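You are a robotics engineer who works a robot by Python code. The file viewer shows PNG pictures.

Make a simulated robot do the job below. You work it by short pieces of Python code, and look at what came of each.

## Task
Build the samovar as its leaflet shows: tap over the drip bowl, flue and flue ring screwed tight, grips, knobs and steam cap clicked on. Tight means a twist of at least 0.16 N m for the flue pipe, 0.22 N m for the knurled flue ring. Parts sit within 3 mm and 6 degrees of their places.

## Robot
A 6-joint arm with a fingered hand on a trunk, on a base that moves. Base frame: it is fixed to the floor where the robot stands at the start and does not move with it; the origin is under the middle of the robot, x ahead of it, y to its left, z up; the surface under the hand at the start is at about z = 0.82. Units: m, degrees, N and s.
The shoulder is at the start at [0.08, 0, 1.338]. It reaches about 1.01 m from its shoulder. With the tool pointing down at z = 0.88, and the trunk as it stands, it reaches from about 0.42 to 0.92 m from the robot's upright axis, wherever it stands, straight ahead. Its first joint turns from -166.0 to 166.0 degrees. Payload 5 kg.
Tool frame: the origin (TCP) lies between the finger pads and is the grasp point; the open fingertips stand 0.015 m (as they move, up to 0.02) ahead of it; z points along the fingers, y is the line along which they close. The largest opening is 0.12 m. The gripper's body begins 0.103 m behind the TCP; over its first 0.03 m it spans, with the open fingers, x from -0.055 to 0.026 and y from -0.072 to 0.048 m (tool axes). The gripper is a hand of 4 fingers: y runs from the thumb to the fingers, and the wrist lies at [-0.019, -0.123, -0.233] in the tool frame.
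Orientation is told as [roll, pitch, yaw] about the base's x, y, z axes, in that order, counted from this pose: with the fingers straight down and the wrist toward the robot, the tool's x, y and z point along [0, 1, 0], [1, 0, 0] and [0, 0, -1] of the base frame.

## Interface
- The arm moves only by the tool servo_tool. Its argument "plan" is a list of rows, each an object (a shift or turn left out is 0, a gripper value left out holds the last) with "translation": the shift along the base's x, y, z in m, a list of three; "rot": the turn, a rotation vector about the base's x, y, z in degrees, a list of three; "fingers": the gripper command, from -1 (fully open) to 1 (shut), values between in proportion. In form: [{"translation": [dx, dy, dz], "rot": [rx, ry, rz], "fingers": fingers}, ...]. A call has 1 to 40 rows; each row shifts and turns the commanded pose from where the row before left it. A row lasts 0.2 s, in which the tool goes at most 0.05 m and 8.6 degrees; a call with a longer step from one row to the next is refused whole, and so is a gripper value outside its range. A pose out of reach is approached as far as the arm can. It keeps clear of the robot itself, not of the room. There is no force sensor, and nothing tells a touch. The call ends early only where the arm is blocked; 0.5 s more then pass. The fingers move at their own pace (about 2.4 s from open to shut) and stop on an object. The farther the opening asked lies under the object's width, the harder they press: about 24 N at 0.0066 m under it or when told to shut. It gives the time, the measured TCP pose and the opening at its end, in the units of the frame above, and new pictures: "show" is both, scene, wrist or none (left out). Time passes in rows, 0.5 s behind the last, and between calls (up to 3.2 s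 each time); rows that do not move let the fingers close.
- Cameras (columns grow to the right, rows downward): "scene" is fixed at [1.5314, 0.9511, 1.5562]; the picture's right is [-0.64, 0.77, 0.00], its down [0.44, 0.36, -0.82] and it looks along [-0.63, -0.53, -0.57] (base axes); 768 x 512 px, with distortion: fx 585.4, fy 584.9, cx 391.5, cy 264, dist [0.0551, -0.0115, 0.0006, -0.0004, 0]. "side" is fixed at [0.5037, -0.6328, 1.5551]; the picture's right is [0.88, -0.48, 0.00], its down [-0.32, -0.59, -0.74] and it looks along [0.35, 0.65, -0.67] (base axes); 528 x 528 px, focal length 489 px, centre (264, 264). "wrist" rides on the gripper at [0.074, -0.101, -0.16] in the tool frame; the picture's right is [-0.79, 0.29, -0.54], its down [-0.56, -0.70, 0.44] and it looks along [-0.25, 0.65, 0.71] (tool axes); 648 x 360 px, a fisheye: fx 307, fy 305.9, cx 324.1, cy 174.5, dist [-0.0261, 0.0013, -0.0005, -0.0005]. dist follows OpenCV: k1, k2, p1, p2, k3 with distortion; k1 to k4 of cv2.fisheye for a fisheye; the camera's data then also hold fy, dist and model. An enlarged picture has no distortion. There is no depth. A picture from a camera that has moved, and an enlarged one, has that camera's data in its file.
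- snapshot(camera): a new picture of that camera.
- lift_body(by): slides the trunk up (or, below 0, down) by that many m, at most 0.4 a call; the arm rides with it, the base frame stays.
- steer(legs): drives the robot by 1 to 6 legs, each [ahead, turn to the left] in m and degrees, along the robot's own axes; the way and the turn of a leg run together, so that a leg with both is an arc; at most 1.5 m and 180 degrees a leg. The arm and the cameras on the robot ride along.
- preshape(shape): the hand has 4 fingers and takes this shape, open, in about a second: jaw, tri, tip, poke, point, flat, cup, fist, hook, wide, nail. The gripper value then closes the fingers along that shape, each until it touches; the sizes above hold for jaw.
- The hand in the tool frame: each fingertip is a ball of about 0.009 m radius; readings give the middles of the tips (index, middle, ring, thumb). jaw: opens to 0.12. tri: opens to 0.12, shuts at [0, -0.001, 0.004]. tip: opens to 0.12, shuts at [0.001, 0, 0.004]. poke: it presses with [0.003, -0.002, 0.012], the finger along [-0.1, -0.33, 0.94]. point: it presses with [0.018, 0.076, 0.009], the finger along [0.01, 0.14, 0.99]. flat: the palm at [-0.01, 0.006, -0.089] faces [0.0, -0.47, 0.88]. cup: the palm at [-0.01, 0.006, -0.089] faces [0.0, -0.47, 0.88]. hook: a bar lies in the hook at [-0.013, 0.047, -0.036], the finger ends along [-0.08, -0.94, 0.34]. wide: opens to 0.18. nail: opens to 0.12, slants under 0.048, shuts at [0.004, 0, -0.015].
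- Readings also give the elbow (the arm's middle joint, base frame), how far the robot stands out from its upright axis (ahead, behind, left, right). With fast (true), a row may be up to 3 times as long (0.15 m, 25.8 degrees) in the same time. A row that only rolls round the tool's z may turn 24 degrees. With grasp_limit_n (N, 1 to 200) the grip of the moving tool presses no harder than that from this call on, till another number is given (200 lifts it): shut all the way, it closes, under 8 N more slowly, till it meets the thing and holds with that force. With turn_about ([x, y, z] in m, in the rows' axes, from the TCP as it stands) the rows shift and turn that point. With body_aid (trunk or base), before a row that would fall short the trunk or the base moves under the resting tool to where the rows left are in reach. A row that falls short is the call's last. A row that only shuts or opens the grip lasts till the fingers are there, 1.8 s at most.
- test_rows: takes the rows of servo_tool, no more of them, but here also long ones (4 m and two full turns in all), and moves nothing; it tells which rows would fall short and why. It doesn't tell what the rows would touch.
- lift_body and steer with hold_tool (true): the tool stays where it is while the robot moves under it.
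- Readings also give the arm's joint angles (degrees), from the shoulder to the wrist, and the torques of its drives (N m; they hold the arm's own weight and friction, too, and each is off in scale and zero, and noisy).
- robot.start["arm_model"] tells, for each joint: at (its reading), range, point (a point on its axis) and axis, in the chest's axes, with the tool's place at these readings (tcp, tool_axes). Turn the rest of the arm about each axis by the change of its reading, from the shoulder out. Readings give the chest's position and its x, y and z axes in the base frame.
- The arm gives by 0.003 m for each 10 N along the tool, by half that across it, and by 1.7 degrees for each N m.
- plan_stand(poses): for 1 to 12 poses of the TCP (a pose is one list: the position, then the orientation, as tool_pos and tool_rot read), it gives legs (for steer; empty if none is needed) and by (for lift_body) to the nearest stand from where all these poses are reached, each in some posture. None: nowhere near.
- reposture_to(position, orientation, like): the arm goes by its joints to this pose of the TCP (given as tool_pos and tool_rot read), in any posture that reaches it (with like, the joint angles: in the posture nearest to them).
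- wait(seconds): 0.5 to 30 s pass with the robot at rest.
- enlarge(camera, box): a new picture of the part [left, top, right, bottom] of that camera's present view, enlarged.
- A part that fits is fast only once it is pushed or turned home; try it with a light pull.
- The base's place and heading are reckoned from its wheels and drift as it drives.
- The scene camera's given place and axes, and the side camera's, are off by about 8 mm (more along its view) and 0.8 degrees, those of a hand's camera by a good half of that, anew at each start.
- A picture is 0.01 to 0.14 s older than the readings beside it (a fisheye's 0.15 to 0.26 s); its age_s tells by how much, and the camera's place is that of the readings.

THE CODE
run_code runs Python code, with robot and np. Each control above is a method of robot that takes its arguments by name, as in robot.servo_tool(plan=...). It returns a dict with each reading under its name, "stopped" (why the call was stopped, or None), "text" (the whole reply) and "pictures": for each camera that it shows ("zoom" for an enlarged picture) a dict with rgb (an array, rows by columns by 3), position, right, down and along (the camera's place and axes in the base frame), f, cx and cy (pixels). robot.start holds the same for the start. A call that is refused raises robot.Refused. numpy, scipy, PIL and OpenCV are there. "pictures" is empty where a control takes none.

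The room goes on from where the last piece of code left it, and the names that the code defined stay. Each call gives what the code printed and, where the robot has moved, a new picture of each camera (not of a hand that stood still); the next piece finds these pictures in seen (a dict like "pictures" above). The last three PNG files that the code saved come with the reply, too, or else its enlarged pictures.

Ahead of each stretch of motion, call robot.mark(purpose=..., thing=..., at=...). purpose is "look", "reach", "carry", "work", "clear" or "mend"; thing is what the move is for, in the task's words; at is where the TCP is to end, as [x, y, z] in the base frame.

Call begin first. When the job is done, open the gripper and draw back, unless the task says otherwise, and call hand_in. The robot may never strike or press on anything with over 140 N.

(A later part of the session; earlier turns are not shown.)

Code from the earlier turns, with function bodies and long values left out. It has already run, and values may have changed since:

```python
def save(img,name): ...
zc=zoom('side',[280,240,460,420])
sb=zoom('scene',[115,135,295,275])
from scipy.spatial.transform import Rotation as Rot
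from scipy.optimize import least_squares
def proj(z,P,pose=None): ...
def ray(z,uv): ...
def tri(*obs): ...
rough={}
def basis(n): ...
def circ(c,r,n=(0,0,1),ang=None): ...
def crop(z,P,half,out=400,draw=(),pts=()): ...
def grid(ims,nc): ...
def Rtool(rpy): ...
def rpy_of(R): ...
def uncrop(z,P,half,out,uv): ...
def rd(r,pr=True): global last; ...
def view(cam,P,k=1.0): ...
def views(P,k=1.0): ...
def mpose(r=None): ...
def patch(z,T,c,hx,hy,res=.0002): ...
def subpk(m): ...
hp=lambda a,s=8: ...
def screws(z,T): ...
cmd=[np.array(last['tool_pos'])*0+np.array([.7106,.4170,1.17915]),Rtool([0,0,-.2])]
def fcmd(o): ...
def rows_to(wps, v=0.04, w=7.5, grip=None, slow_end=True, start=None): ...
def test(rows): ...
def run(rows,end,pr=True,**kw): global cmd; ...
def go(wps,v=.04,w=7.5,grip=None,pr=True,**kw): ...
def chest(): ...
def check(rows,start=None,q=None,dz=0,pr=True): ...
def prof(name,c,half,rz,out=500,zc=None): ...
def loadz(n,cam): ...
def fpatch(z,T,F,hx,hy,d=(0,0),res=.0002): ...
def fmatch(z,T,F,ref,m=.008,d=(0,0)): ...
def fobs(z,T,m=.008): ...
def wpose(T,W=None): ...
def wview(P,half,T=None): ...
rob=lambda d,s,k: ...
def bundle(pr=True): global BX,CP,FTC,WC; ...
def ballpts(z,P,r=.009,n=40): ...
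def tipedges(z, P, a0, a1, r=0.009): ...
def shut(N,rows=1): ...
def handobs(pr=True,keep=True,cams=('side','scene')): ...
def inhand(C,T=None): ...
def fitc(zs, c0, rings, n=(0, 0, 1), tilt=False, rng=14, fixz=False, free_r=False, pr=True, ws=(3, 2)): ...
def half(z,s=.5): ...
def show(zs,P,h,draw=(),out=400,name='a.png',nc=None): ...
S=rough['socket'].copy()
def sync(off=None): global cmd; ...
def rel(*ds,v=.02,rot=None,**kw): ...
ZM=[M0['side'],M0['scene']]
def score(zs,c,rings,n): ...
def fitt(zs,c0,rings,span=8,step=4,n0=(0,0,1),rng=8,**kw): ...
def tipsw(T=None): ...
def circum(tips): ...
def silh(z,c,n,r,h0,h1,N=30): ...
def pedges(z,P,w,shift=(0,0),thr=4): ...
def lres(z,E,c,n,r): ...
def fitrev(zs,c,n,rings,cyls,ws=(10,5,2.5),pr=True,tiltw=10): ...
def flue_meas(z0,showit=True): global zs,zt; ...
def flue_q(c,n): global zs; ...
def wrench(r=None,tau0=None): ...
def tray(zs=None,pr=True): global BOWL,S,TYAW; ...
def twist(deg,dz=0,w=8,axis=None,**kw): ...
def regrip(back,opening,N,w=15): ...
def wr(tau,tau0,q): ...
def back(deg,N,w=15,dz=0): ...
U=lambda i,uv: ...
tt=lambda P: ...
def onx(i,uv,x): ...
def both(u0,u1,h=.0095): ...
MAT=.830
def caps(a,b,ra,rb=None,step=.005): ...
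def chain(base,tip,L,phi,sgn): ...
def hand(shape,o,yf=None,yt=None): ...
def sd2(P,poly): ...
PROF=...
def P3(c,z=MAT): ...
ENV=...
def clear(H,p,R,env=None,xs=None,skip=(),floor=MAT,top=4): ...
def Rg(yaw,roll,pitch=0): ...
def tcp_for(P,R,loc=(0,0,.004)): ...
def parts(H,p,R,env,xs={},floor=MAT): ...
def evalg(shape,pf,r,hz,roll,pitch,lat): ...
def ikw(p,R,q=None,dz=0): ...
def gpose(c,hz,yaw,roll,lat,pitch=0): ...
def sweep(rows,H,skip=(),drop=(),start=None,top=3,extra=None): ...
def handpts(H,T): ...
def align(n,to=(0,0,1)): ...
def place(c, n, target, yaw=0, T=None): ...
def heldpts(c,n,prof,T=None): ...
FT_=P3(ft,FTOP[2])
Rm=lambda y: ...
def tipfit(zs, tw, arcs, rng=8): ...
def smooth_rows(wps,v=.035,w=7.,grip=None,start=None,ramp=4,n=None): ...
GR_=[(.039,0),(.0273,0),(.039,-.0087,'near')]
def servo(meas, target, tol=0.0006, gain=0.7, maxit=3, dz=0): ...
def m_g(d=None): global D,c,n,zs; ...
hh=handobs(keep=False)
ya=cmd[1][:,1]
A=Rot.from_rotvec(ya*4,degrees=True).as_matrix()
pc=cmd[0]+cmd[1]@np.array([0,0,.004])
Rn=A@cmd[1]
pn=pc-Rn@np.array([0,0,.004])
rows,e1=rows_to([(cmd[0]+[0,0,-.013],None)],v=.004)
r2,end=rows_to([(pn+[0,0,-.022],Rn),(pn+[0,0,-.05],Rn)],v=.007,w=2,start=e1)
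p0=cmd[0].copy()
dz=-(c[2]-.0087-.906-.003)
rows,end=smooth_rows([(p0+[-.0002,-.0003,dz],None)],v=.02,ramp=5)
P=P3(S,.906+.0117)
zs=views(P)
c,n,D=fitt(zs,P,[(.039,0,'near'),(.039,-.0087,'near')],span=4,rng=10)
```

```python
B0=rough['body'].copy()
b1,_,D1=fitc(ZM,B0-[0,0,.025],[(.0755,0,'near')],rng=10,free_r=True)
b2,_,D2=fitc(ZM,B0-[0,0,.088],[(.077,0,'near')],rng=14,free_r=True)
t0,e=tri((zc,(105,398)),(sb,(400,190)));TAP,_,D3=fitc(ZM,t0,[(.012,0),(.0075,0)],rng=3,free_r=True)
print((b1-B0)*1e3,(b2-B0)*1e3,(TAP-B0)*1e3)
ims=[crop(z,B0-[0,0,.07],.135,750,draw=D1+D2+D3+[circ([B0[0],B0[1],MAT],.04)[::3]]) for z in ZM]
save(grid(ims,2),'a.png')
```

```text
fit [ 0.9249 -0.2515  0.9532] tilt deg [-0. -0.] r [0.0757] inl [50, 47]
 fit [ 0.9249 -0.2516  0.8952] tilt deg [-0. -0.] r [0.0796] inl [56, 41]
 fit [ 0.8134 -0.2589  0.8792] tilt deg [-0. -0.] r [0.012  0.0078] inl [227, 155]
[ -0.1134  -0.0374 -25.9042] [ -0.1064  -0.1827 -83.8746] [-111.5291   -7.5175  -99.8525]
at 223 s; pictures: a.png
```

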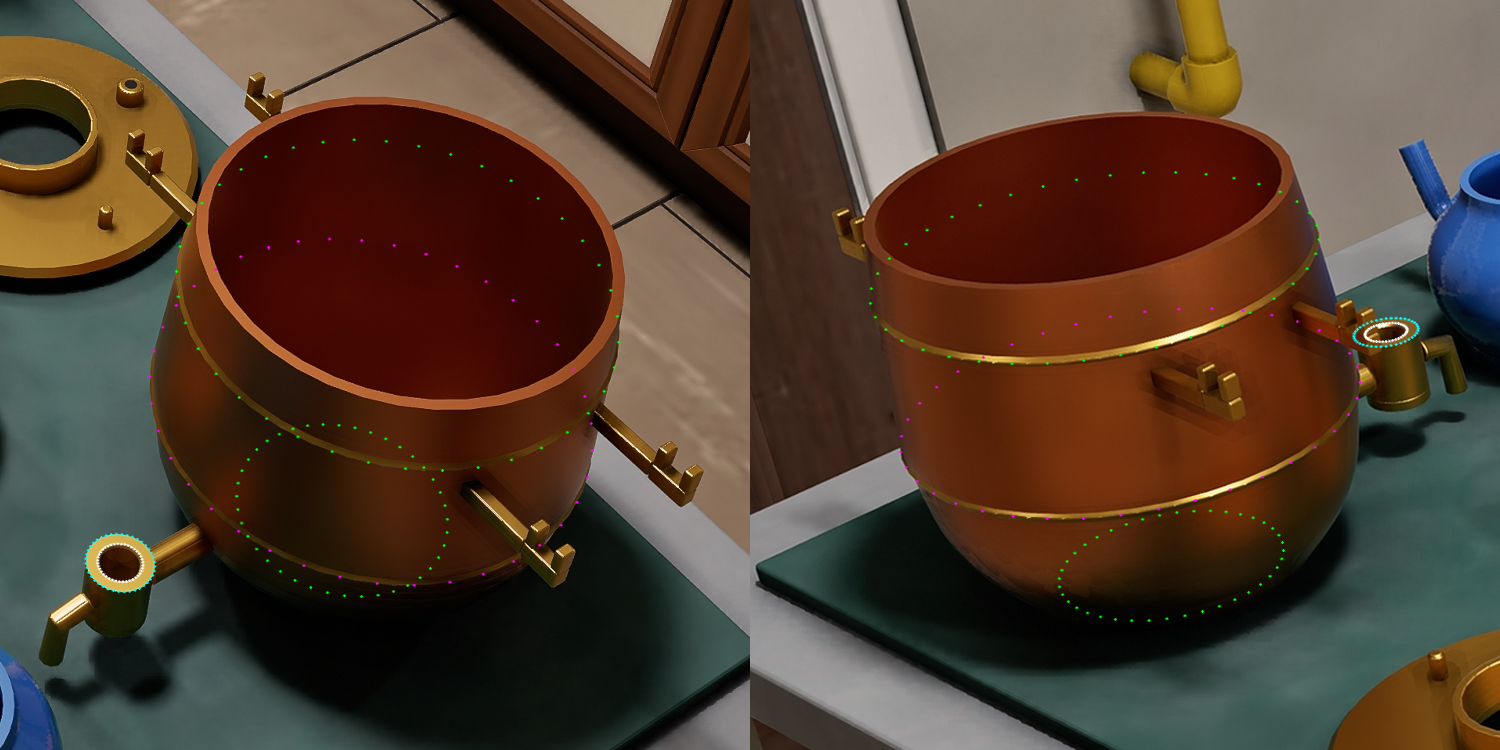

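```python
BYAW=np.degrees(np.arctan2(*(B0-TAP)[[1,0]]));print(BYAW)
PROF['body']=[(.035,0),(.06,.018),(.074,.045),(.08,.066),(.0755,.124),(.072,.1495)]
for dz in (0,.04,.08):
    print(dz,[(ikw(p,Rtool([0,0,y]),[0,50,0,60,0,-90,0],dz)[0][[3,5]].round().tolist()) for p,y in (((.925,-.251,.95),4),((.93,-.1,1.15),4),((.93,.1,1.25),0),((.89,.25,1.26),-5),((.855,.356,1.26),-5),((.855,.356,1.33),-5),((.855,.356,.96),-5))])
rel([0,0,-.0015],v=.002,pr=False)
p0=cmd[0].copy();xh=np.array([np.sin(np.radians(46)),np.cos(np.radians(46)),0])
rows,e1=smooth_rows([(p0+[0,0,.012]-xh*.008,None),(p0+[0,0,.04]-xh*.06,Rg(-40,40)),((.82,.15,1.01),Rg(-18,15)),((.86,.0,1.04),Rg(0,0))],v=.04,grip=.1,ramp=3)
check(rows);sweep(rows,hand('tip',.1),drop=('gasket',),top=4)
robot.mark(purpose='clear',thing='gasket',at=[float(x) for x in e1[0]])
run([{'fingers':fcmd(.1)}]+rows,e1,grasp_limit_n=200)
ENV['gasket']=('gasket',P3(S,.906))
robot.mark(purpose='reach',thing='samovar body',at=[float(B0[0]),float(B0[1]),.955])
rd(robot.preshape(shape='wide'));h=handobs();Tw=(h['T'][0]+h['off'],h['T'][1])
P=P3(S,.9147);zs=views(P);GAS,n,D=fitt(zs,P,[(.039,0,'near'),(.039,-.0087,'near')],span=0,rng=10);print('gasket',(GAS-P3(S,.9147))*1e3)
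zw=views(Tw[0]+[0,0,.05],1.6)
save(np.vstack([grid([crop(z,Tw[0]+[0,0,.055],.125,600,draw=[handpts(hand('wide',.18),Tw)]) for z in zw],2),grid([crop(z,P,.06,300,draw=D) for z in zs]*2,4)]),'a.png')
```

```text
3.856115587621358
0 [[58.0, -70.0], [83.0, -98.0], [84.0, -107.0], [83.0, -109.0], [77.0, -108.0], [74.0, -112.0], [69.0, -79.0]]
0.04 [[52.0, -64.0], [82.0, -93.0], [85.0, -104.0], [84.0, -106.0], [79.0, -106.0], [76.0, -110.0], [64.0, -74.0]]
0.08 [[44.0, -58.0], [81.0, -89.0], [86.0, -100.0], [85.0, -103.0], [79.0, -103.0], [78.0, -108.0], [58.0, -68.0]]
 meas-cmd mm [ 0.1 -0.6 -0. ] deg [ 0.34 -0.04 -0.28] 
14 rows; qmin [-38.  17.  79. -41. -94.  -1.] qmax [  2.  31. 106.   1. -58. 107.] step 12.0 err 0.0 OK
 sweep [(2.2, 'flue', 'mid', 0), (13.0, 'collar', 'thT', 0), (45.5, 'foot', 'thT', 0), (66.4, 'bowl', 'thT', 0)]
t 228.0 pos [0.8597, -0.0018, 1.0398] rot [0.3, -0.2, -0.1] open 0.0976 stop None 
 q [2.2, 31.2, 0.0, 99.7, 1.6, -93.8, -1.6] tau [-0.14, 30.05, 0.13, 8.68, 0.16, 1.02, 0.06] chest [0.1299, 0.0014, 1.4062] 
 tips [[0.0002, 0.0595, 0.0048], [-0.0102, -0.0036, -0.0549], [-0.0328, -0.0078, -0.0664], [0.0005, -0.06, 0.0027]]
 meas-cmd mm [-0.3 -1.8 -0.2] deg [ 0.3 -0.2 -0.1] 
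t 228.9 pos [0.8601, -0.0019, 1.0398] rot [0.3, -0.2, 0.0] open 0.1786 stop None 
 q [2.2, 31.3, 0.0, 99.6, 1.7, -93.7, -1.6] tau [-0.44, 31.02, 1.35, 8.33, 0.01, 1.22, 0.06] chest [0.13, 0.0014, 1.4062] 
 tips [[0.0079, 0.0967, -0.0169], [-0.0149, 0.0962, -0.0161], [-0.0366, 0.0934, -0.0191], [-0.0007, -0.1, -0.0178]]
 hand seen [('scene', 0), ('scene', 1)] seen-read mm [-0.9  0.7 -0.2] seen-cmd [-0.8 -1.2 -0.4]
 fit [0.8548 0.3567 0.915 ] tilt deg [-0.09 -0.11] r [0.039 0.039] inl [113, 101]
gasket [-0.0026  0.5768  0.3449]
at 229 s; pictures: scene, wrist, side, a.png
```

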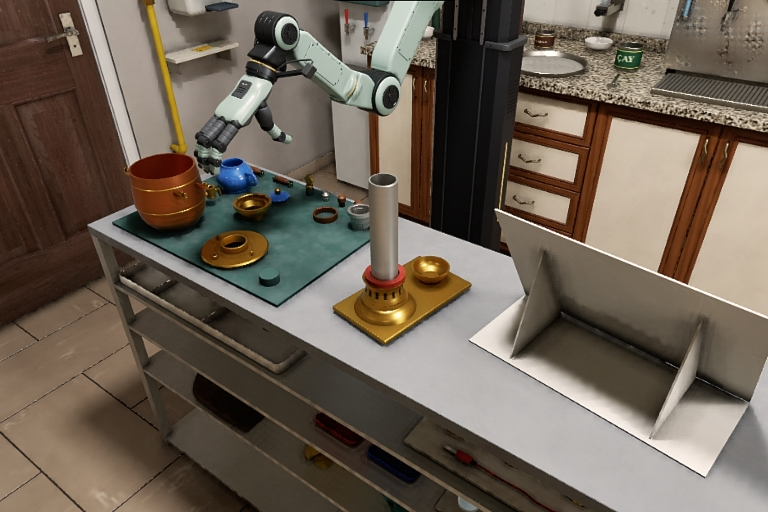

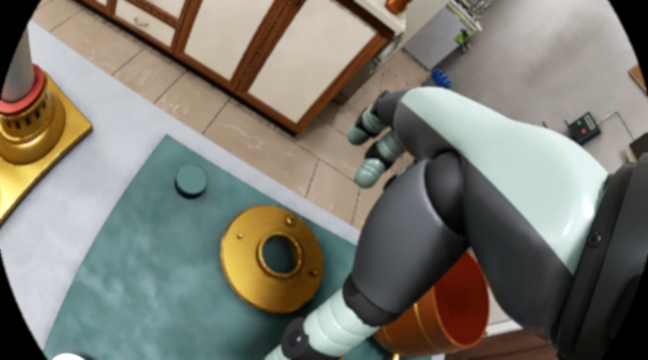

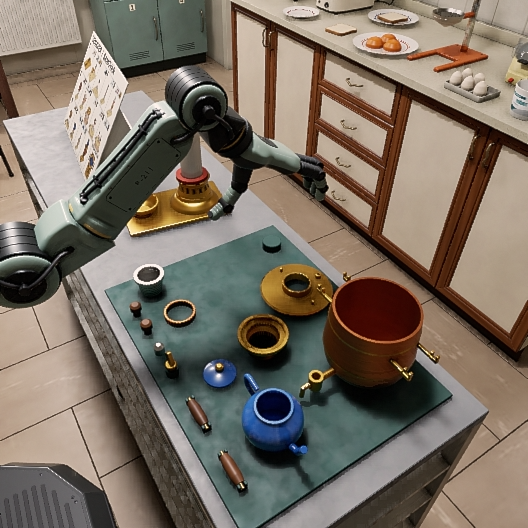

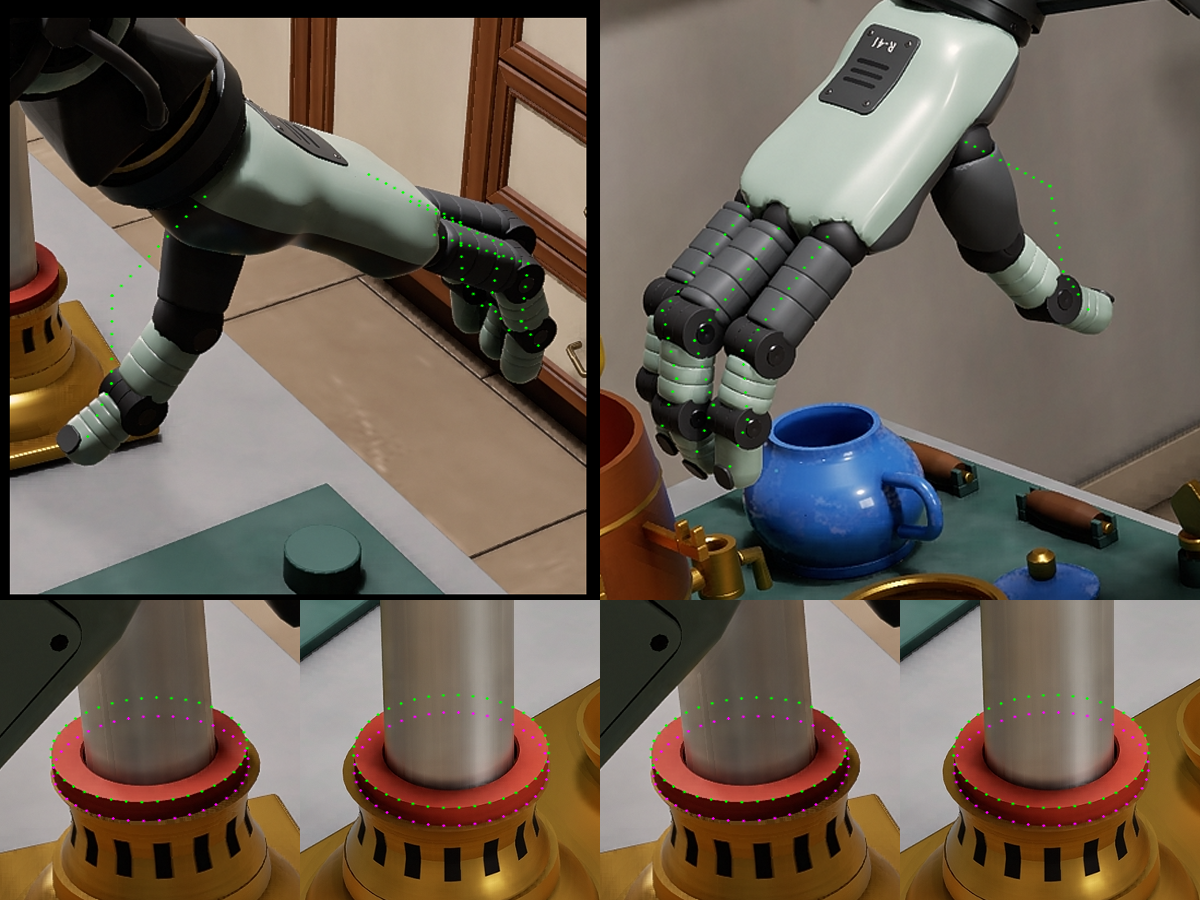

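```python
Pw=Tw[0]+[0,0,.055]
def jt(u0,u1,h):
    U0=uncrop(zw[0],Pw,.125,600,u0);U1=uncrop(zw[1],Pw,.125,600,(u1[0]-600,u1[1]))
    s=least_squares(lambda p:np.r_[proj(zw[0],Tw[1]@(p-[h,0,0])+Tw[0])-U0,proj(zw[1],Tw[1]@(p+[h,0,0])+Tw[0])-U1],[0,0,-.03],x_scale=1e-3);return s.x,round(np.abs(s.fun).max(),1)
def onxw(i,u,x):
    c_,d=ray(zw[i],uncrop(zw[i],Pw,.125,600,(u[0]-600*i,u[1])));c_=(c_-Tw[0])@Tw[1];d=d@Tw[1];return c_+d*(x-c_[0])/d[0]
print('tMCP',jt((200,333),(1006,246),.011),'tIP',jt((150,414),(1065,299),.0095),'tip',jt((88,441),(1094,315),0))
print('iPIP',onxw(1,(775,354),.019),'iDIP',onxw(1,(752,427),.018),'rPIP',onxw(0,(526,285),-.047),'rDIP',onxw(0,(538,337),-.046))
```

```text
tMCP (array([-0.0038, -0.0536, -0.0641]), np.float64(1.3)) tIP (array([-0.0025, -0.0778, -0.0314]), np.float64(4.4)) tip (array([ 0.0014, -0.0992, -0.0161]), np.float64(2.0))
iPIP [ 0.019   0.0762 -0.0614] iDIP [ 0.018   0.092  -0.0355] rPIP [-0.047   0.0804 -0.0653] rDIP [-0.046   0.0905 -0.036 ]
at 229 s; pictures: none, as the robot has not moved
```

```python
TH12=np.array([(.005,-.041,-.112),(.0072,-.0516,-.0604),(.0024,-.0638,-.0222),(0,-.070,.002)]);TH18=np.array([(.003,-.041,-.112),(-.002,-.0536,-.0641),(-.0015,-.0778,-.0314),(0,-.0997,-.017)])
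IX12=np.array([(.013,.039,-.097),(.011,.055,-.0433),(.009,.0636,-.0158),(.008,.068,.003)]);IX18=np.array([(.013,.039,-.097),(.011,.0762,-.0614),(.009,.092,-.0355),(.008,.0967,-.017)])
def lerpchain(A,B,t):
    a=np.diff(A,axis=0);b=np.diff(B,axis=0);an=np.arctan2(a[:,1],a[:,2]);bn=np.arctan2(b[:,1],b[:,2]);L=np.hypot(a[:,1],a[:,2])*(1-t)+np.hypot(b[:,1],b[:,2])*t;g=an*(1-t)+bn*t
    return np.vstack([A[0],A[0]+np.cumsum(np.c_[a[:,0]*(1-t)+b[:,0]*t,L*np.sin(g),L*np.cos(g)],0)])
def wdig(name,t):
    if name=='th':
        j=lerpchain(TH12,TH18,t);return np.vstack([caps(j[0],j[1],.018,.014,.002),caps(j[1],j[2],.011,.0105,.002),caps(j[2],j[3],.0098,.009,.002)])
    j=lerpchain(IX12,IX18,t)+{'idx':[0,0,0],'mid':[-.023,0,0],'ring':[-.045,-.002,-.003]}[name]
    return np.vstack([caps(j[0],j[1],.0115,None,.002),caps(j[1],j[2],.0105,None,.002),caps(j[2],j[3],.0098,.009,.002)])
def handw(t=1,tt=None):
    H=hand('jaw',.12);H={'palm':H['palm'],'wrist':H['wrist']}
    for k in ('th','idx','mid','ring'): H[k]=wdig(k,tt if (k=='th' and tt is not None) else t)
    return H
bp=[(0,-.15)]+[(r,z-.1495) for r,z in PROF['body']]+[(0,0)]
def sdb(W): return sd2(np.c_[np.hypot(W[:,0],W[:,1]),W[:,2]],bp)
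def contact(name,p,R):
    for t in np.arange(1,-.3,-.01):
        A=wdig(name,t);W=A[:,:3]@R.T+p;d=sdb(W)-A[:,3]+.001
        if d.min()<0:
            i=d.argmin();dz=(sdb(W[i:i+1]+[0,0,1e-4])-sdb(W[i:i+1]))[0]/1e-4;return round(t,2),round(np.degrees(np.arcsin(np.clip(dz,-1,1)))),round(-W[-1,2]*1e3)
for pitch in (0,-4,-8,-12,-16):
  for zt in (-.004,-.012,-.02,-.028):
    R=Rg(0,0,pitch);best=None
    for yc in np.arange(-.015,.016,.002):
        p=np.array([yc,.006,zt]);a,b=contact('th',p,R),contact('idx',p,R)
        if a and b and (best is None or abs(a[0]-b[0])<best[0]): best=(abs(a[0]-b[0]),yc,a,b,p)
    H=handw(best[2][0]);print(pitch,zt,'y',round(best[1],3),'thumb(t,angle,depth)',best[2],'index',best[3],clear(H,best[4],R,{'f':('flue',np.array([0,0,.046-.244]))},{},floor=-1,top=1))
```

```text
0 -0.004 y -0.001 thumb(t,angle,depth) (np.float64(0.33), 30, 2) index (np.float64(0.37), 8, 1) [(16.7, 'f', 'th')]
0 -0.012 y -0.001 thumb(t,angle,depth) (np.float64(0.49), 41, 7) index (np.float64(0.44), 19, 8) [(14.5, 'f', 'th')]
0 -0.02 y -0.005 thumb(t,angle,depth) (np.float64(0.61), 51, 12) index (np.float64(0.62), 18, 12) [(12.9, 'f', 'mid')]
0 -0.028 y -0.007 thumb(t,angle,depth) (np.float64(0.8), 30, 16) index (np.float64(0.79), 27, 16) [(8.2, 'f', 'mid')]
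-4 -0.004 y -0.003 thumb(t,angle,depth) (np.float64(0.34), 33, 7) index (np.float64(0.38), 38, -5) [(16.7, 'f', 'mid')]
-4 -0.012 y -0.003 thumb(t,angle,depth) (np.float64(0.51), 28, 12) index (np.float64(0.47), 21, 1) [(15.5, 'f', 'mid')]
-4 -0.02 y -0.007 thumb(t,angle,depth) (np.float64(0.6), 25, 19) index (np.float64(0.67), 25, 5) [(8.9, 'f', 'mid')]
-4 -0.028 y -0.007 thumb(t,angle,depth) (np.float64(0.85), 33, 22) index (np.float64(0.76), 26, 11) [(6.4, 'f', 'mid')]
-8 -0.004 y -0.007 thumb(t,angle,depth) (np.float64(0.25), 17, 14) index (np.float64(0.27), 90, -8) [(9.4, 'f', 'mid')]
-8 -0.012 y -0.005 thumb(t,angle,depth) (np.float64(0.56), 29, 18) index (np.float64(0.49), 39, -5) [(13.0, 'f', 'mid')]
-8 -0.02 y -0.007 thumb(t,angle,depth) (np.float64(0.63), 17, 24) index (np.float64(0.65), 21, -1) [(7.3, 'f', 'mid')]
-8 -0.028 y -0.009 thumb(t,angle,depth) (np.float64(0.73), 30, 31) index (np.float64(0.81), 22, 3) [(1.8, 'f', 'mid')]
-12 -0.004 y -0.013 thumb(t,angle,depth) (np.float64(0.04), 8, 20) index (np.float64(0.03), 90, -8) [(-2.9, 'f', 'mid')]
-12 -0.012 y -0.009 thumb(t,angle,depth) (np.float64(0.36), 13, 26) index (np.float64(0.38), 90, -8) [(4.2, 'f', 'mid')]
-12 -0.02 y -0.007 thumb(t,angle,depth) (np.float64(0.65), 21, 30) index (np.float64(0.6), 45, -5) [(6.1, 'f', 'mid')]
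-12 -0.028 y -0.009 thumb(t,angle,depth) (np.float64(0.72), 21, 37) index (np.float64(0.79), 35, -3) [(0.0, 'f', 'mid')]
-16 -0.004 y -0.015 thumb(t,angle,depth) (np.float64(0.04), 4, 25) index (np.float64(-0.19), 90, -8) [(-5.0, 'f', 'mid')]
-16 -0.012 y -0.013 thumb(t,angle,depth) (np.float64(0.12), 7, 33) index (np.float64(0.17), 90, -8) [(-6.7, 'f', 'mid')]
-16 -0.02 y -0.009 thumb(t,angle,depth) (np.float64(0.47), 9, 39) index (np.float64(0.48), 90, -8) [(-0.3, 'f', 'mid')]
-16 -0.028 y -0.009 thumb(t,angle,depth) (np.float64(0.66), 13, 45) index (np.float64(0.72), 60, -7) [(-2.4, 'f', 'mid')]
at 229 s; pictures: none, as the robot has not moved
```

```python
def wall_clear(H,p,R):
    poly=[(.0676,0),(.0717,0),(.0755,-.026),(.08,-.084),(.076,-.084),(.0712,-.026)];o={}
    for k,A in H.items():
        W=A[:,:3]@R.T+p;d=sd2(np.c_[np.hypot(W[:,0],W[:,1]),W[:,2]],poly)-A[:,3];i=d.argmin();o[k]=(round(d[i]*1e3,1),round(-W[i,2]*1e3))
    return {k:v for k,v in o.items() if k in('th','thT','idx','idxT','mid','ring','ringT')}
R=Rg(0,0)
for zt in (-.022,-.028):
  for o in (.06,.07,.08,.09,.1):
    p=np.array([-.002,.008,zt]);H=hand('jaw',o);print(zt,o,{k:(float(a),b) for k,(a,b) in wall_clear(H,p,R).items()},clear(H,p,R,{'f':('flue',np.array([0,0,.046-.244]))},{},floor=-1,top=1))
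```

```text
-0.022 0.06 {'idx': (6.7, -3), 'idxT': (21.7, 26), 'mid': (7.4, -8), 'ring': (1.5, -7), 'ringT': (14.9, 22), 'th': (9.2, -5), 'thT': (20.1, 26)} [(2.5, 'f', 'midT')]
-0.022 0.07 {'idx': (4.3, -4), 'idxT': (17.1, 26), 'mid': (5.2, -3), 'ring': (-0.5, -3), 'ringT': (10.9, 22), 'th': (6.3, -5), 'thT': (15.2, 26)} [(7.4, 'f', 'midT')]
-0.022 0.08 {'idx': (2.1, -5), 'idxT': (12.4, 26), 'mid': (2.7, -4), 'ring': (-2.5, -3), 'ringT': (6.7, 22), 'th': (3.6, -5), 'thT': (10.3, 26)} [(12.4, 'f', 'midT')]
-0.022 0.09 {'idx': (-0.0, 1), 'idxT': (7.7, 26), 'mid': (0.5, -4), 'ring': (-4.3, -4), 'ringT': (2.4, 22), 'th': (0.4, 1), 'thT': (5.4, 26)} [(13.4, 'f', 'idx')]
-0.022 0.1 {'idx': (-2.4, 1), 'idxT': (3.0, 26), 'mid': (-1.4, -5), 'ring': (-6.2, 2), 'ringT': (-2.0, 22), 'th': (-2.8, 1), 'thT': (0.5, 26)} [(13.7, 'f', 'idx')]
-0.028 0.06 {'idx': (5.2, -3), 'idxT': (22.3, 32), 'mid': (5.1, -7), 'ring': (-1.0, -6), 'ringT': (15.8, 28), 'th': (7.8, -4), 'thT': (20.8, 32)} [(2.5, 'f', 'midT')]
-0.028 0.07 {'idx': (2.8, -4), 'idxT': (17.7, 32), 'mid': (2.9, -3), 'ring': (-3.0, -2), 'ringT': (11.7, 28), 'th': (5.1, -5), 'thT': (15.9, 32)} [(7.4, 'f', 'midT')]
-0.028 0.08 {'idx': (0.9, -4), 'idxT': (13.0, 32), 'mid': (0.6, -3), 'ring': (-4.8, -3), 'ringT': (7.5, 28), 'th': (2.6, -5), 'thT': (11.0, 32)} [(11.1, 'f', 'idx')]
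-0.028 0.09 {'idx': (-0.9, 1), 'idxT': (8.3, 32), 'mid': (-1.3, -4), 'ring': (-6.2, -3), 'ringT': (3.2, 28), 'th': (-0.2, 1), 'thT': (6.0, 32)} [(11.5, 'f', 'idx')]
-0.028 0.1 {'idx': (-2.9, 1), 'idxT': (3.5, 32), 'mid': (-2.9, -4), 'ring': (-7.8, 2), 'ringT': (-1.2, 28), 'th': (-2.9, 1), 'thT': (1.1, 32)} [(11.7, 'f', 'idx')]
at 229 s; pictures: none, as the robot has not moved
```

```python
for zt in (-.011,-.016):
  for o in (.07,.08,.09,.1):
    p=np.array([0,.012,zt]);H=hand('jaw',o);print(zt,o,{k:(float(a),b) for k,(a,b) in wall_clear(H,p,R).items()})
R=Rg(BYAW+2,0);G=B0+[0,0,-.014]+R@np.array([.012,0,0])
def fw(o): return float(np.clip(1-o/.09,-1,1))
rows,end=smooth_rows([(G+[-.01,.08,.07],R),(G+[0,0,.06],R),(G+[0,0,.028],R)],v=.035)
for r_ in rows: r_['fingers']=fw(.068)
check(rows);sweep(rows,handw(1),drop=('body',))
robot.mark(purpose='reach',thing='samovar body',at=[float(x) for x in G])
run(rows,end);h=handobs();Th=(h['T'][0]+h['off'],h['T'][1])
zs=views(B0+[0,0,.02],1.5);show(zs,B0+[0,0,.025],.1,[handpts(hand('jaw',.068),Th)],550)
```

```text
-0.011 0.07 {'idx': (3.7, -4), 'idxT': (12.2, 16), 'mid': (7.7, -9), 'ring': (4.4, -9), 'ringT': (9.8, 10), 'th': (10.5, -10), 'thT': (14.8, 14)}
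-0.011 0.08 {'idx': (1.2, -4), 'idxT': (7.7, 16), 'mid': (5.1, -4), 'ring': (1.7, -4), 'ringT': (5.4, 10), 'th': (7.0, 0), 'thT': (10.0, 14)}
-0.011 0.09 {'idx': (-1.2, -4), 'idxT': (3.0, 16), 'mid': (2.3, -4), 'ring': (-1.2, -4), 'ringT': (0.9, 10), 'th': (3.1, 0), 'thT': (5.2, 14)}
-0.011 0.1 {'idx': (-3.9, 1), 'idxT': (-1.6, 16), 'mid': (-0.4, 1), 'ring': (-4.9, 2), 'ringT': (-3.7, 10), 'th': (-0.7, 0), 'thT': (0.3, 14)}
-0.016 0.07 {'idx': (2.6, -4), 'idxT': (12.9, 20), 'mid': (5.8, -4), 'ring': (2.2, -4), 'ringT': (10.4, 16), 'th': (8.6, -5), 'thT': (15.5, 20)}
-0.016 0.08 {'idx': (0.4, -5), 'idxT': (8.3, 20), 'mid': (3.2, -5), 'ring': (-0.2, -4), 'ringT': (6.0, 16), 'th': (5.6, -5), 'thT': (10.7, 20)}
-0.016 0.09 {'idx': (-2.3, 1), 'idxT': (3.7, 20), 'mid': (0.8, -5), 'ring': (-2.4, -4), 'ringT': (1.6, 16), 'th': (2.7, -5), 'thT': (5.8, 20)}
-0.016 0.1 {'idx': (-5.1, 1), 'idxT': (-0.9, 20), 'mid': (-1.4, 1), 'ring': (-5.3, 1), 'ringT': (-3.0, 16), 'th': (-0.7, 0), 'thT': (1.0, 20)}
13 rows; qmin [  2.  32.  64.   2. -94. -29.] qmax [ 24.  46.  99.  18. -77.  -2.] step 5.0 err 0.0 OK
 sweep [(79.2, 'forks', 'idx', 12), (126.9, 'teapot', 'th', 12), (151.9, 'crown', 'th', 12)]
t 232.0 pos [0.9234, -0.2405, 0.9923] rot [0.0, 0.0, 5.4] open 0.068 stop None 
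 q [24.3, 45.7, 0.0, 63.6, 18.0, -76.8, -29.0] tau [0.01, 39.25, 0.82, 8.11, 0.76, 1.1, 0.03] chest [0.1299, 0.0014, 1.4062] 
 tips [[0.0084, 0.0424, 0.005], [-0.0136, 0.0422, 0.0049], [-0.036, 0.0443, -0.0001], [-0.0004, -0.043, 0.0033]]
 meas-cmd mm [-0.3 -1.  -0.8] deg [ 0.    0.   -0.46] 
 hand seen [('scene', 0), ('scene', 1)] seen-read mm [-1.5  0.8  0. ] seen-cmd [-1.8 -0.2 -0.8]
at 232 s; pictures: scene, wrist, side, a.png
```

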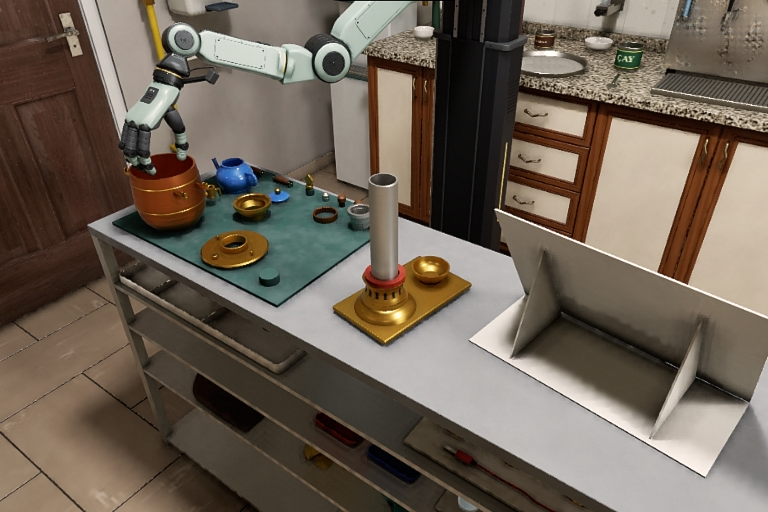

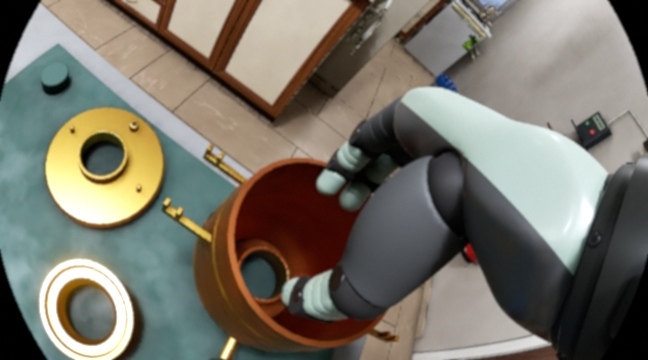

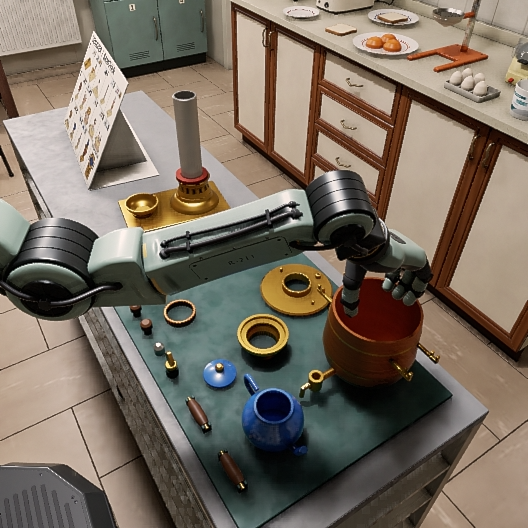

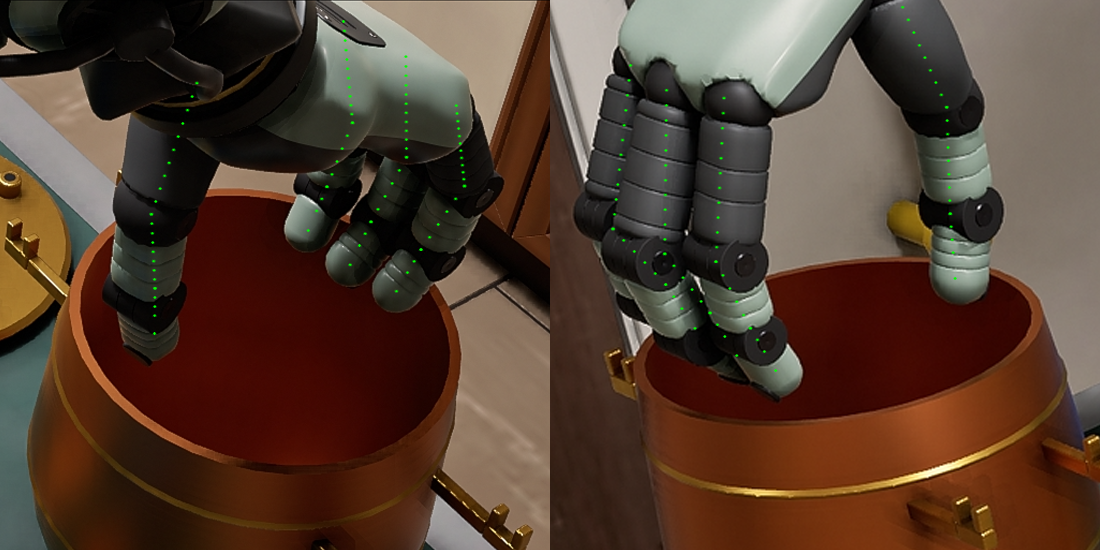

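```python
Pq=B0+[0,0,.025]
def onx2(z,u,x,T,P,half_,out):
    c_,d=ray(z,uncrop(z,P,half_,out,u));c_=(c_-T[0])@T[1];d=d@T[1];return c_+d*(x-c_[0])/d[0]
for nm,u,x in (('iPIP',(746,265),.0205),('iDIP',(767,343),.0185),('tMCP',(968,112),.018),('tIP',(983,213),.012)): print(nm,onx2(zs[1],(u[0]-550,u[1]),x,Th,Pq,.1,550))
for nm,u,x in (('rPIP',(490,188),-.048),('rDIP',(447,264),-.046)): print(nm,onx2(zs[0],u,x,Th,Pq,.1,550))
print([j.round(4) for j in chain((.013,.039,-.097),(.008,.043,.0045),(.057,.029,.02),np.radians(17.5),1)])
zb_=wview(P3(B0,.845),.05,Th);z2=half(zb_)
for zz in (.84,.845,.85): o=fitc([z2],P3(B0,zz),[(.0265,0)],rng=14,fixz=True,free_r=True)
show([zb_],P3(B0,.845),.07,[circ(P3(B0,.845),.0265)[::3],circ(P3(B0,.83),.0265)[::3]],450)
```

```text
iPIP [ 0.0205  0.0514 -0.0423]
iDIP [ 0.0185  0.05   -0.0117]
tMCP [ 0.018  -0.0513 -0.0629]
tIP [ 0.012  -0.0526 -0.022 ]
rPIP [-0.048   0.0613 -0.053 ]
rDIP [-0.046   0.0534 -0.0175]
[array([ 0.013,  0.039, -0.097]), array([ 0.0104,  0.0561, -0.0427]), array([ 0.0091,  0.049 , -0.0146]), array([0.008 , 0.043 , 0.0045])]
 fit [ 0.9203 -0.2488  0.84  ] tilt deg [0. 0.] r [0.0259] inl [46]
 fit [ 0.9322 -0.2546  0.845 ] tilt deg [-0.  0.] r [0.0272] inl [49]
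 fit [ 0.9297 -0.254   0.85  ] tilt deg [0. 0.] r [0.0275] inl [63]
at 232 s; pictures: a.png
```

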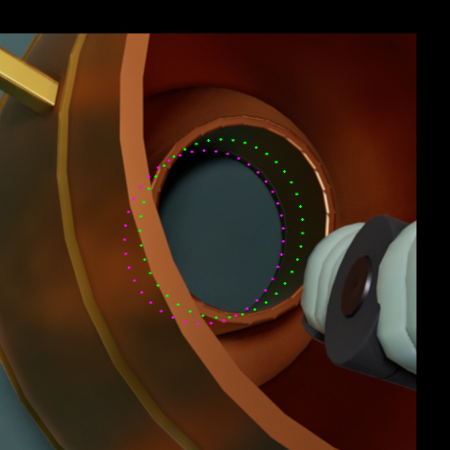

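```python
rows,end=rows_to([(cmd[0]+[-.001,.001,-.006],None),(cmd[0]+[-.001,.001,-.0295],None)],v=.008)
for r_ in rows: r_['fingers']=fw(.054)
run(rows,end)
run([{'fingers':fw(.105)},{}],cmd,grasp_limit_n=200)
def body_meas(c0,n0=(0,0,1),k=1.7,pr=True,rng=14):
    global zs
    zs=views(c0-[0,0,.05],k);RB=[(.0717,0,'near'),(.0757,-.0259,'near'),(.0796,-.0839,'near')]
    c,n,D=fitc(zs,c0,RB,n=n0,tilt=True,rng=rng,ws=(5,3,2),pr=pr);return c,n,D
c,n,D=body_meas(B0);print((c-B0)*1e3);show(zs,B0-[0,0,.01],.11,D,500)
```

```text
t 233.3 pos [0.9231, -0.2399, 0.9631] rot [0.1, 0.0, 5.4] open 0.0539 stop None 
 q [24.4, 44.7, 0.0, 60.5, 18.4, -72.9, -30.4] tau [-0.34, 37.35, 1.08, 9.49, 0.87, 0.98, 0.08] chest [0.1299, 0.0012, 1.4062] 
 tips [[0.0086, 0.0365, 0.004], [-0.0138, 0.0358, 0.0041], [-0.0359, 0.0367, 0.0003], [0.0002, -0.0368, 0.0034]]
 meas-cmd mm [ 0.4 -1.4 -0.5] deg [ 0.1   0.01 -0.46] 
t 235.2 pos [0.9232, -0.2406, 0.9675] rot [-0.4, -0.5, 5.4] open 0.105 stop None 
 q [24.3, 44.5, 0.0, 61.1, 18.2, -72.9, -30.3] tau [-0.7, 33.75, 0.68, 7.87, 0.57, 0.75, 0.13] chest [0.1291, -0.0005, 1.4068] 
 tips [[0.0078, 0.0623, 0.0052], [-0.0138, 0.0563, 0.0058], [-0.035, 0.0605, 0.0012], [-0.0017, -0.0498, 0.0058]]
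 meas-cmd mm [ 0.5 -2.1  3.9] deg [-0.35 -0.54 -0.46] 
 fit [ 0.931  -0.2513  0.9793] tilt deg [0.18 0.02] r [0.0717 0.0757 0.0796] inl [161, 130]
[5.9932 0.1031 0.2064]
at 235 s; pictures: scene, wrist, side, a.png
```

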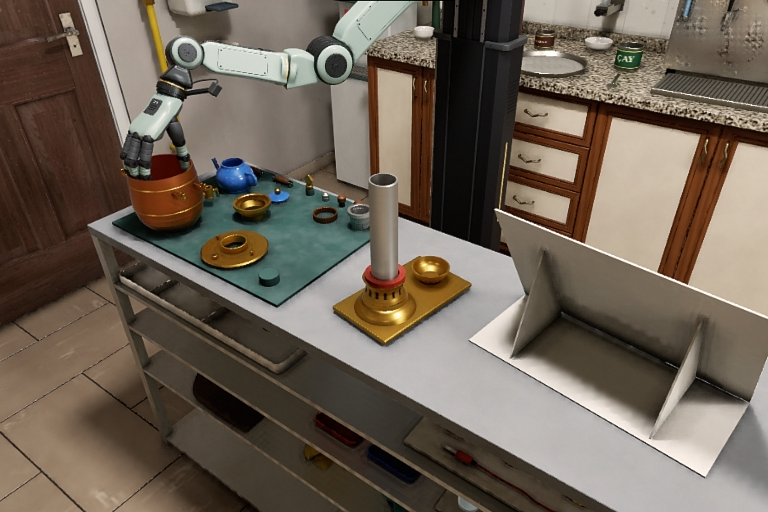

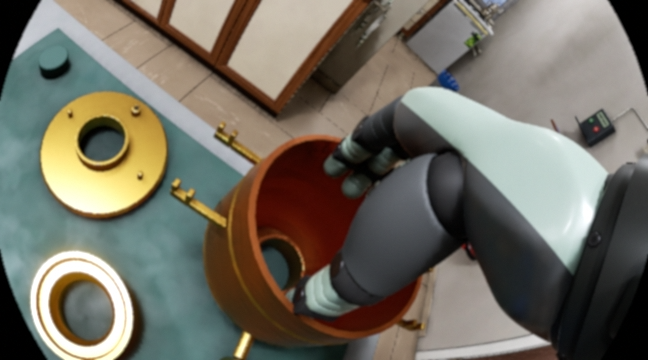

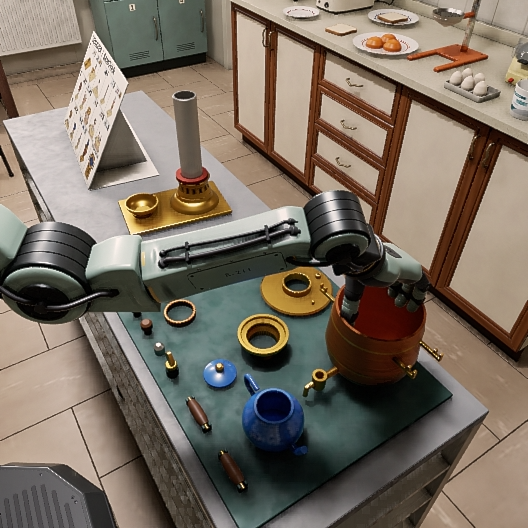

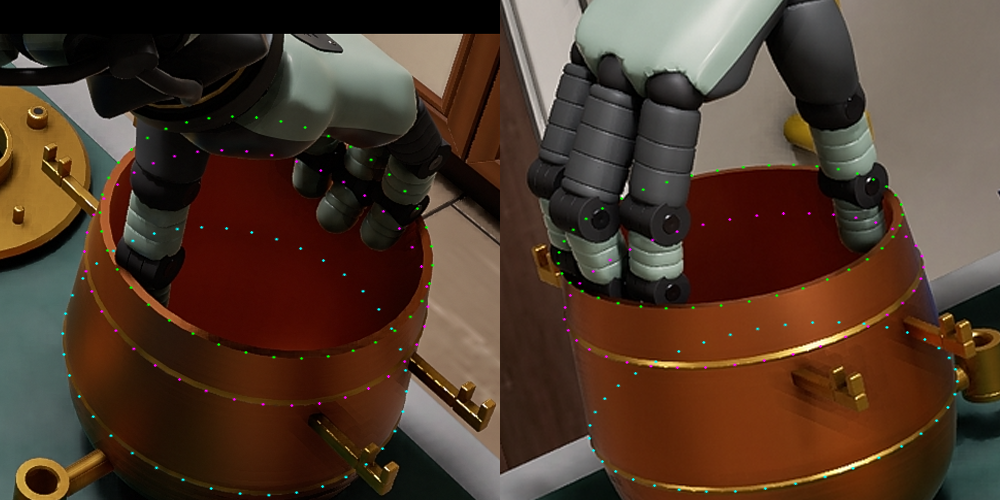

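```python
run([{'fingers':fw(.118)},{}],cmd)
c0,n,D=body_meas(c,n);h=handobs();Th=(h['T'][0]+h['off'],h['T'][1]);print('body in hand',inhand(c0,Th)*1e3)
robot.mark(purpose='carry',thing='samovar body',at=[float(S[0]),float(S[1])+.012,1.05])
rel([0,0,.018],v=.004)
c,n,D=body_meas(c0+[0,0,.01],n,rng=22);h=handobs();Th=(h['T'][0]+h['off'],h['T'][1]);print('rose',(c-c0)*1e3,'body in hand',inhand(c,Th)*1e3);show(zs,c-[0,0,.04],.13,D,500)
```

```text
t 236.6 pos [0.9225, -0.2412, 0.9656] rot [-0.2, 0.1, 5.3] open 0.1149 stop None 
 q [24.3, 44.8, 0.0, 60.6, 18.0, -73.2, -30.2] tau [-1.62, 34.99, 0.38, 8.11, 1.22, 1.07, 0.15] chest [0.1291, -0.0007, 1.4068] 
 tips [[0.0083, 0.0677, 0.0034], [-0.0143, 0.0653, 0.0058], [-0.0343, 0.0676, 0.0011], [-0.0004, -0.0449, 0.0075]]
 meas-cmd mm [-0.2 -2.7  2. ] deg [-0.21  0.08 -0.56] 
 fit [ 0.9356 -0.2498  0.9791] tilt deg [-0.05  0.04] r [0.0717 0.0757 0.0796] inl [158, 123]
 hand seen [('scene', 0), ('scene', 1)] seen-read mm [-1.3  0.6  0.3] seen-cmd [-1.6 -2.1  2.3]
body in hand [-10.4871  13.4735 -13.1725]
t 238.4 pos [0.9237, -0.2402, 0.9785] rot [0.2, 0.1, 5.5] open 0.1143 stop None 
 q [24.3, 45.2, 0.0, 62.3, 18.2, -75.2, -29.5] tau [-0.42, 46.73, 0.42, 11.93, 1.33, 1.52, 0.21] chest [0.1299, -0.0002, 1.4069] 
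 tips [[0.0083, 0.0677, 0.0034], [-0.0142, 0.0671, 0.0047], [-0.0361, 0.0691, -0.0001], [-0.0025, -0.043, 0.0071]]
 meas-cmd mm [ 1.  -1.7 -3.1] deg [ 0.19  0.12 -0.36] 
 fit [ 0.938  -0.2491  0.9916] tilt deg [-0.24  0.65] r [0.0717 0.0757 0.0796] inl [154, 118]
 hand seen [('scene', 0), ('scene', 1)] seen-read mm [-1.6  1.  -0.2] seen-cmd [-0.6 -0.7 -3.3]
rose [ 2.4335  0.6843 12.4777] body in hand [-11.2963  14.8674 -13.3482]
at 238 s; pictures: scene, wrist, side, a.png
```

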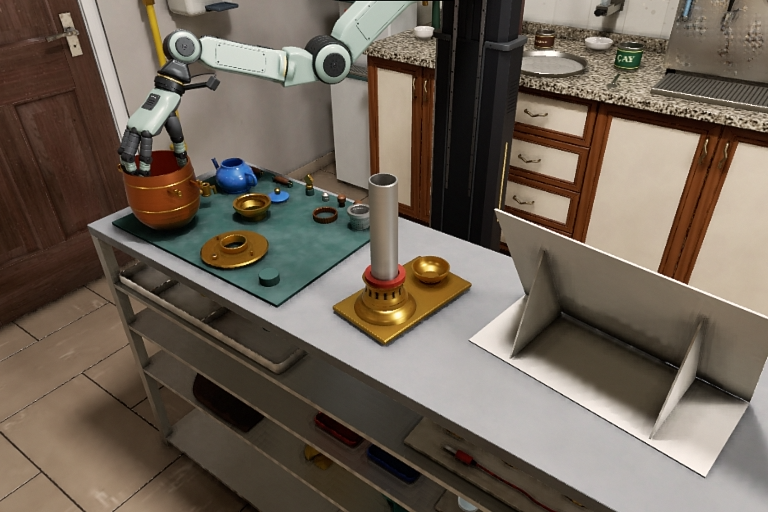

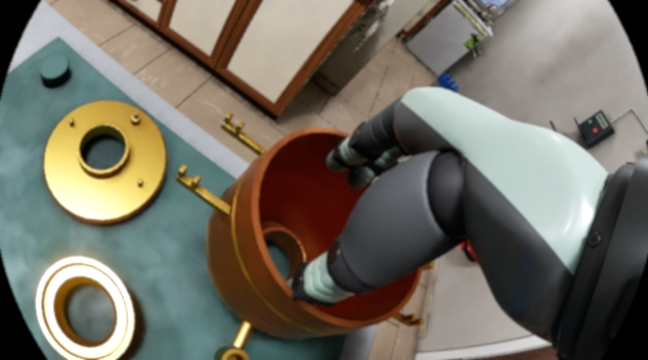

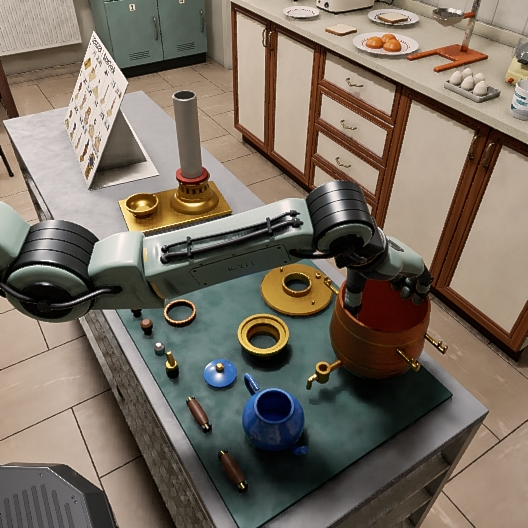

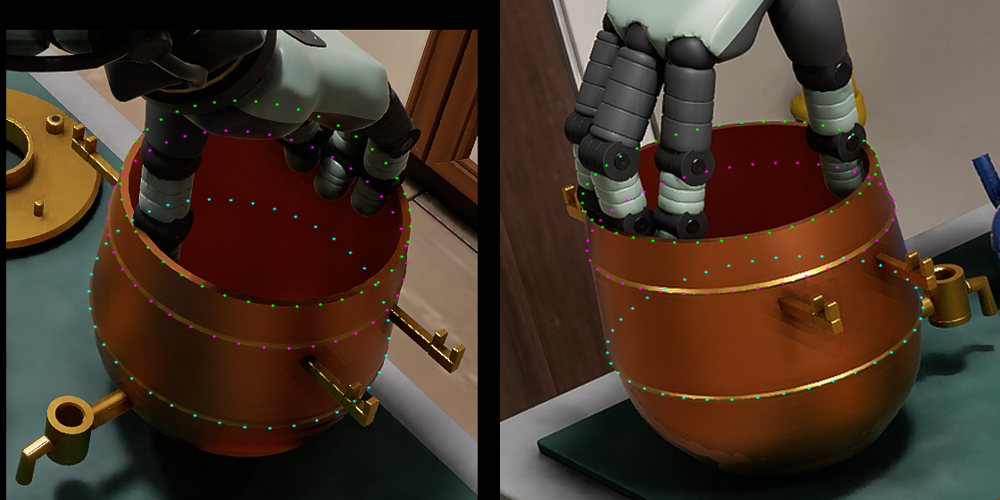

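```python
ih0=inhand(c,Th)
rows=[{'translation':[0,0,.02]},{'translation':[0,0,.02]},{},{},{},{},{}]
run(rows,[cmd[0]+[0,0,.04],cmd[1]])
c,n,D=body_meas(c+[0,0,.04],n,rng=22);h=handobs();Th=(h['T'][0]+h['off'],h['T'][1]);print('body in hand',inhand(c,Th)*1e3,'change',(inhand(c,Th)-ih0)*1e3)
def tap_meas(c,n,yaw):
    a,b,_=basis(n);P=c+.1118*(-np.cos(np.radians(yaw))*a-np.sin(np.radians(yaw))*b)-n*.0999;z_=views(P)
    t,_,Dt=fitc(z_,P,[(.012,0),(.0078,0)],n=n,rng=26);d=t-c+n*.0999;y=np.degrees(np.arctan2(-d@b,-d@a));print(' tap yaw',round(y,2),'radius',round(np.linalg.norm(d),4));return t,y,z_,Dt
t,BY,z_,Dt=tap_meas(c,n,BYAW)
save(grid([crop(z,c,.1,450,draw=D) for z in zs]+[crop(z,t,.03,450,draw=Dt) for z in z_[:1]],3),'a.png')
```

```text
t 240.9 pos [0.9249, -0.2396, 1.0202] rot [0.1, 0.0, 5.5] open 0.1198 stop None 
 q [24.3, 46.9, 0.0, 65.9, 17.8, -80.1, -27.9] tau [-0.7, 38.69, 1.04, 8.85, 0.63, 1.02, 0.17] chest [0.1294, 0.0006, 1.4067] 
 tips [[0.0078, 0.0669, 0.0046], [-0.0141, 0.0684, 0.0049], [-0.0352, 0.0693, -0.0008], [0.0006, -0.0691, 0.0032]]
 meas-cmd mm [ 2.2 -1.1 -1.4] deg [ 0.1   0.01 -0.36] 
 fit [ 0.9377 -0.2488  1.0463] tilt deg [-2.75  0.34] r [0.0717 0.0757 0.0796] inl [20, 28]
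 hand seen [('scene', 0), ('scene', 1)] seen-read mm [-2.5  1.2  0.2] seen-cmd [-0.3  0.1 -1.2]
body in hand [-11.7865  14.1562 -25.9507] change [ -0.4902  -0.7111 -12.6025]
 fit [ 0.8214 -0.2634  0.9443] tilt deg [-2.75  0.34] r [0.012  0.0078] inl [44, 24]
 tap yaw 6.59 radius 0.1219
at 241 s; pictures: scene, wrist, side, a.png
```

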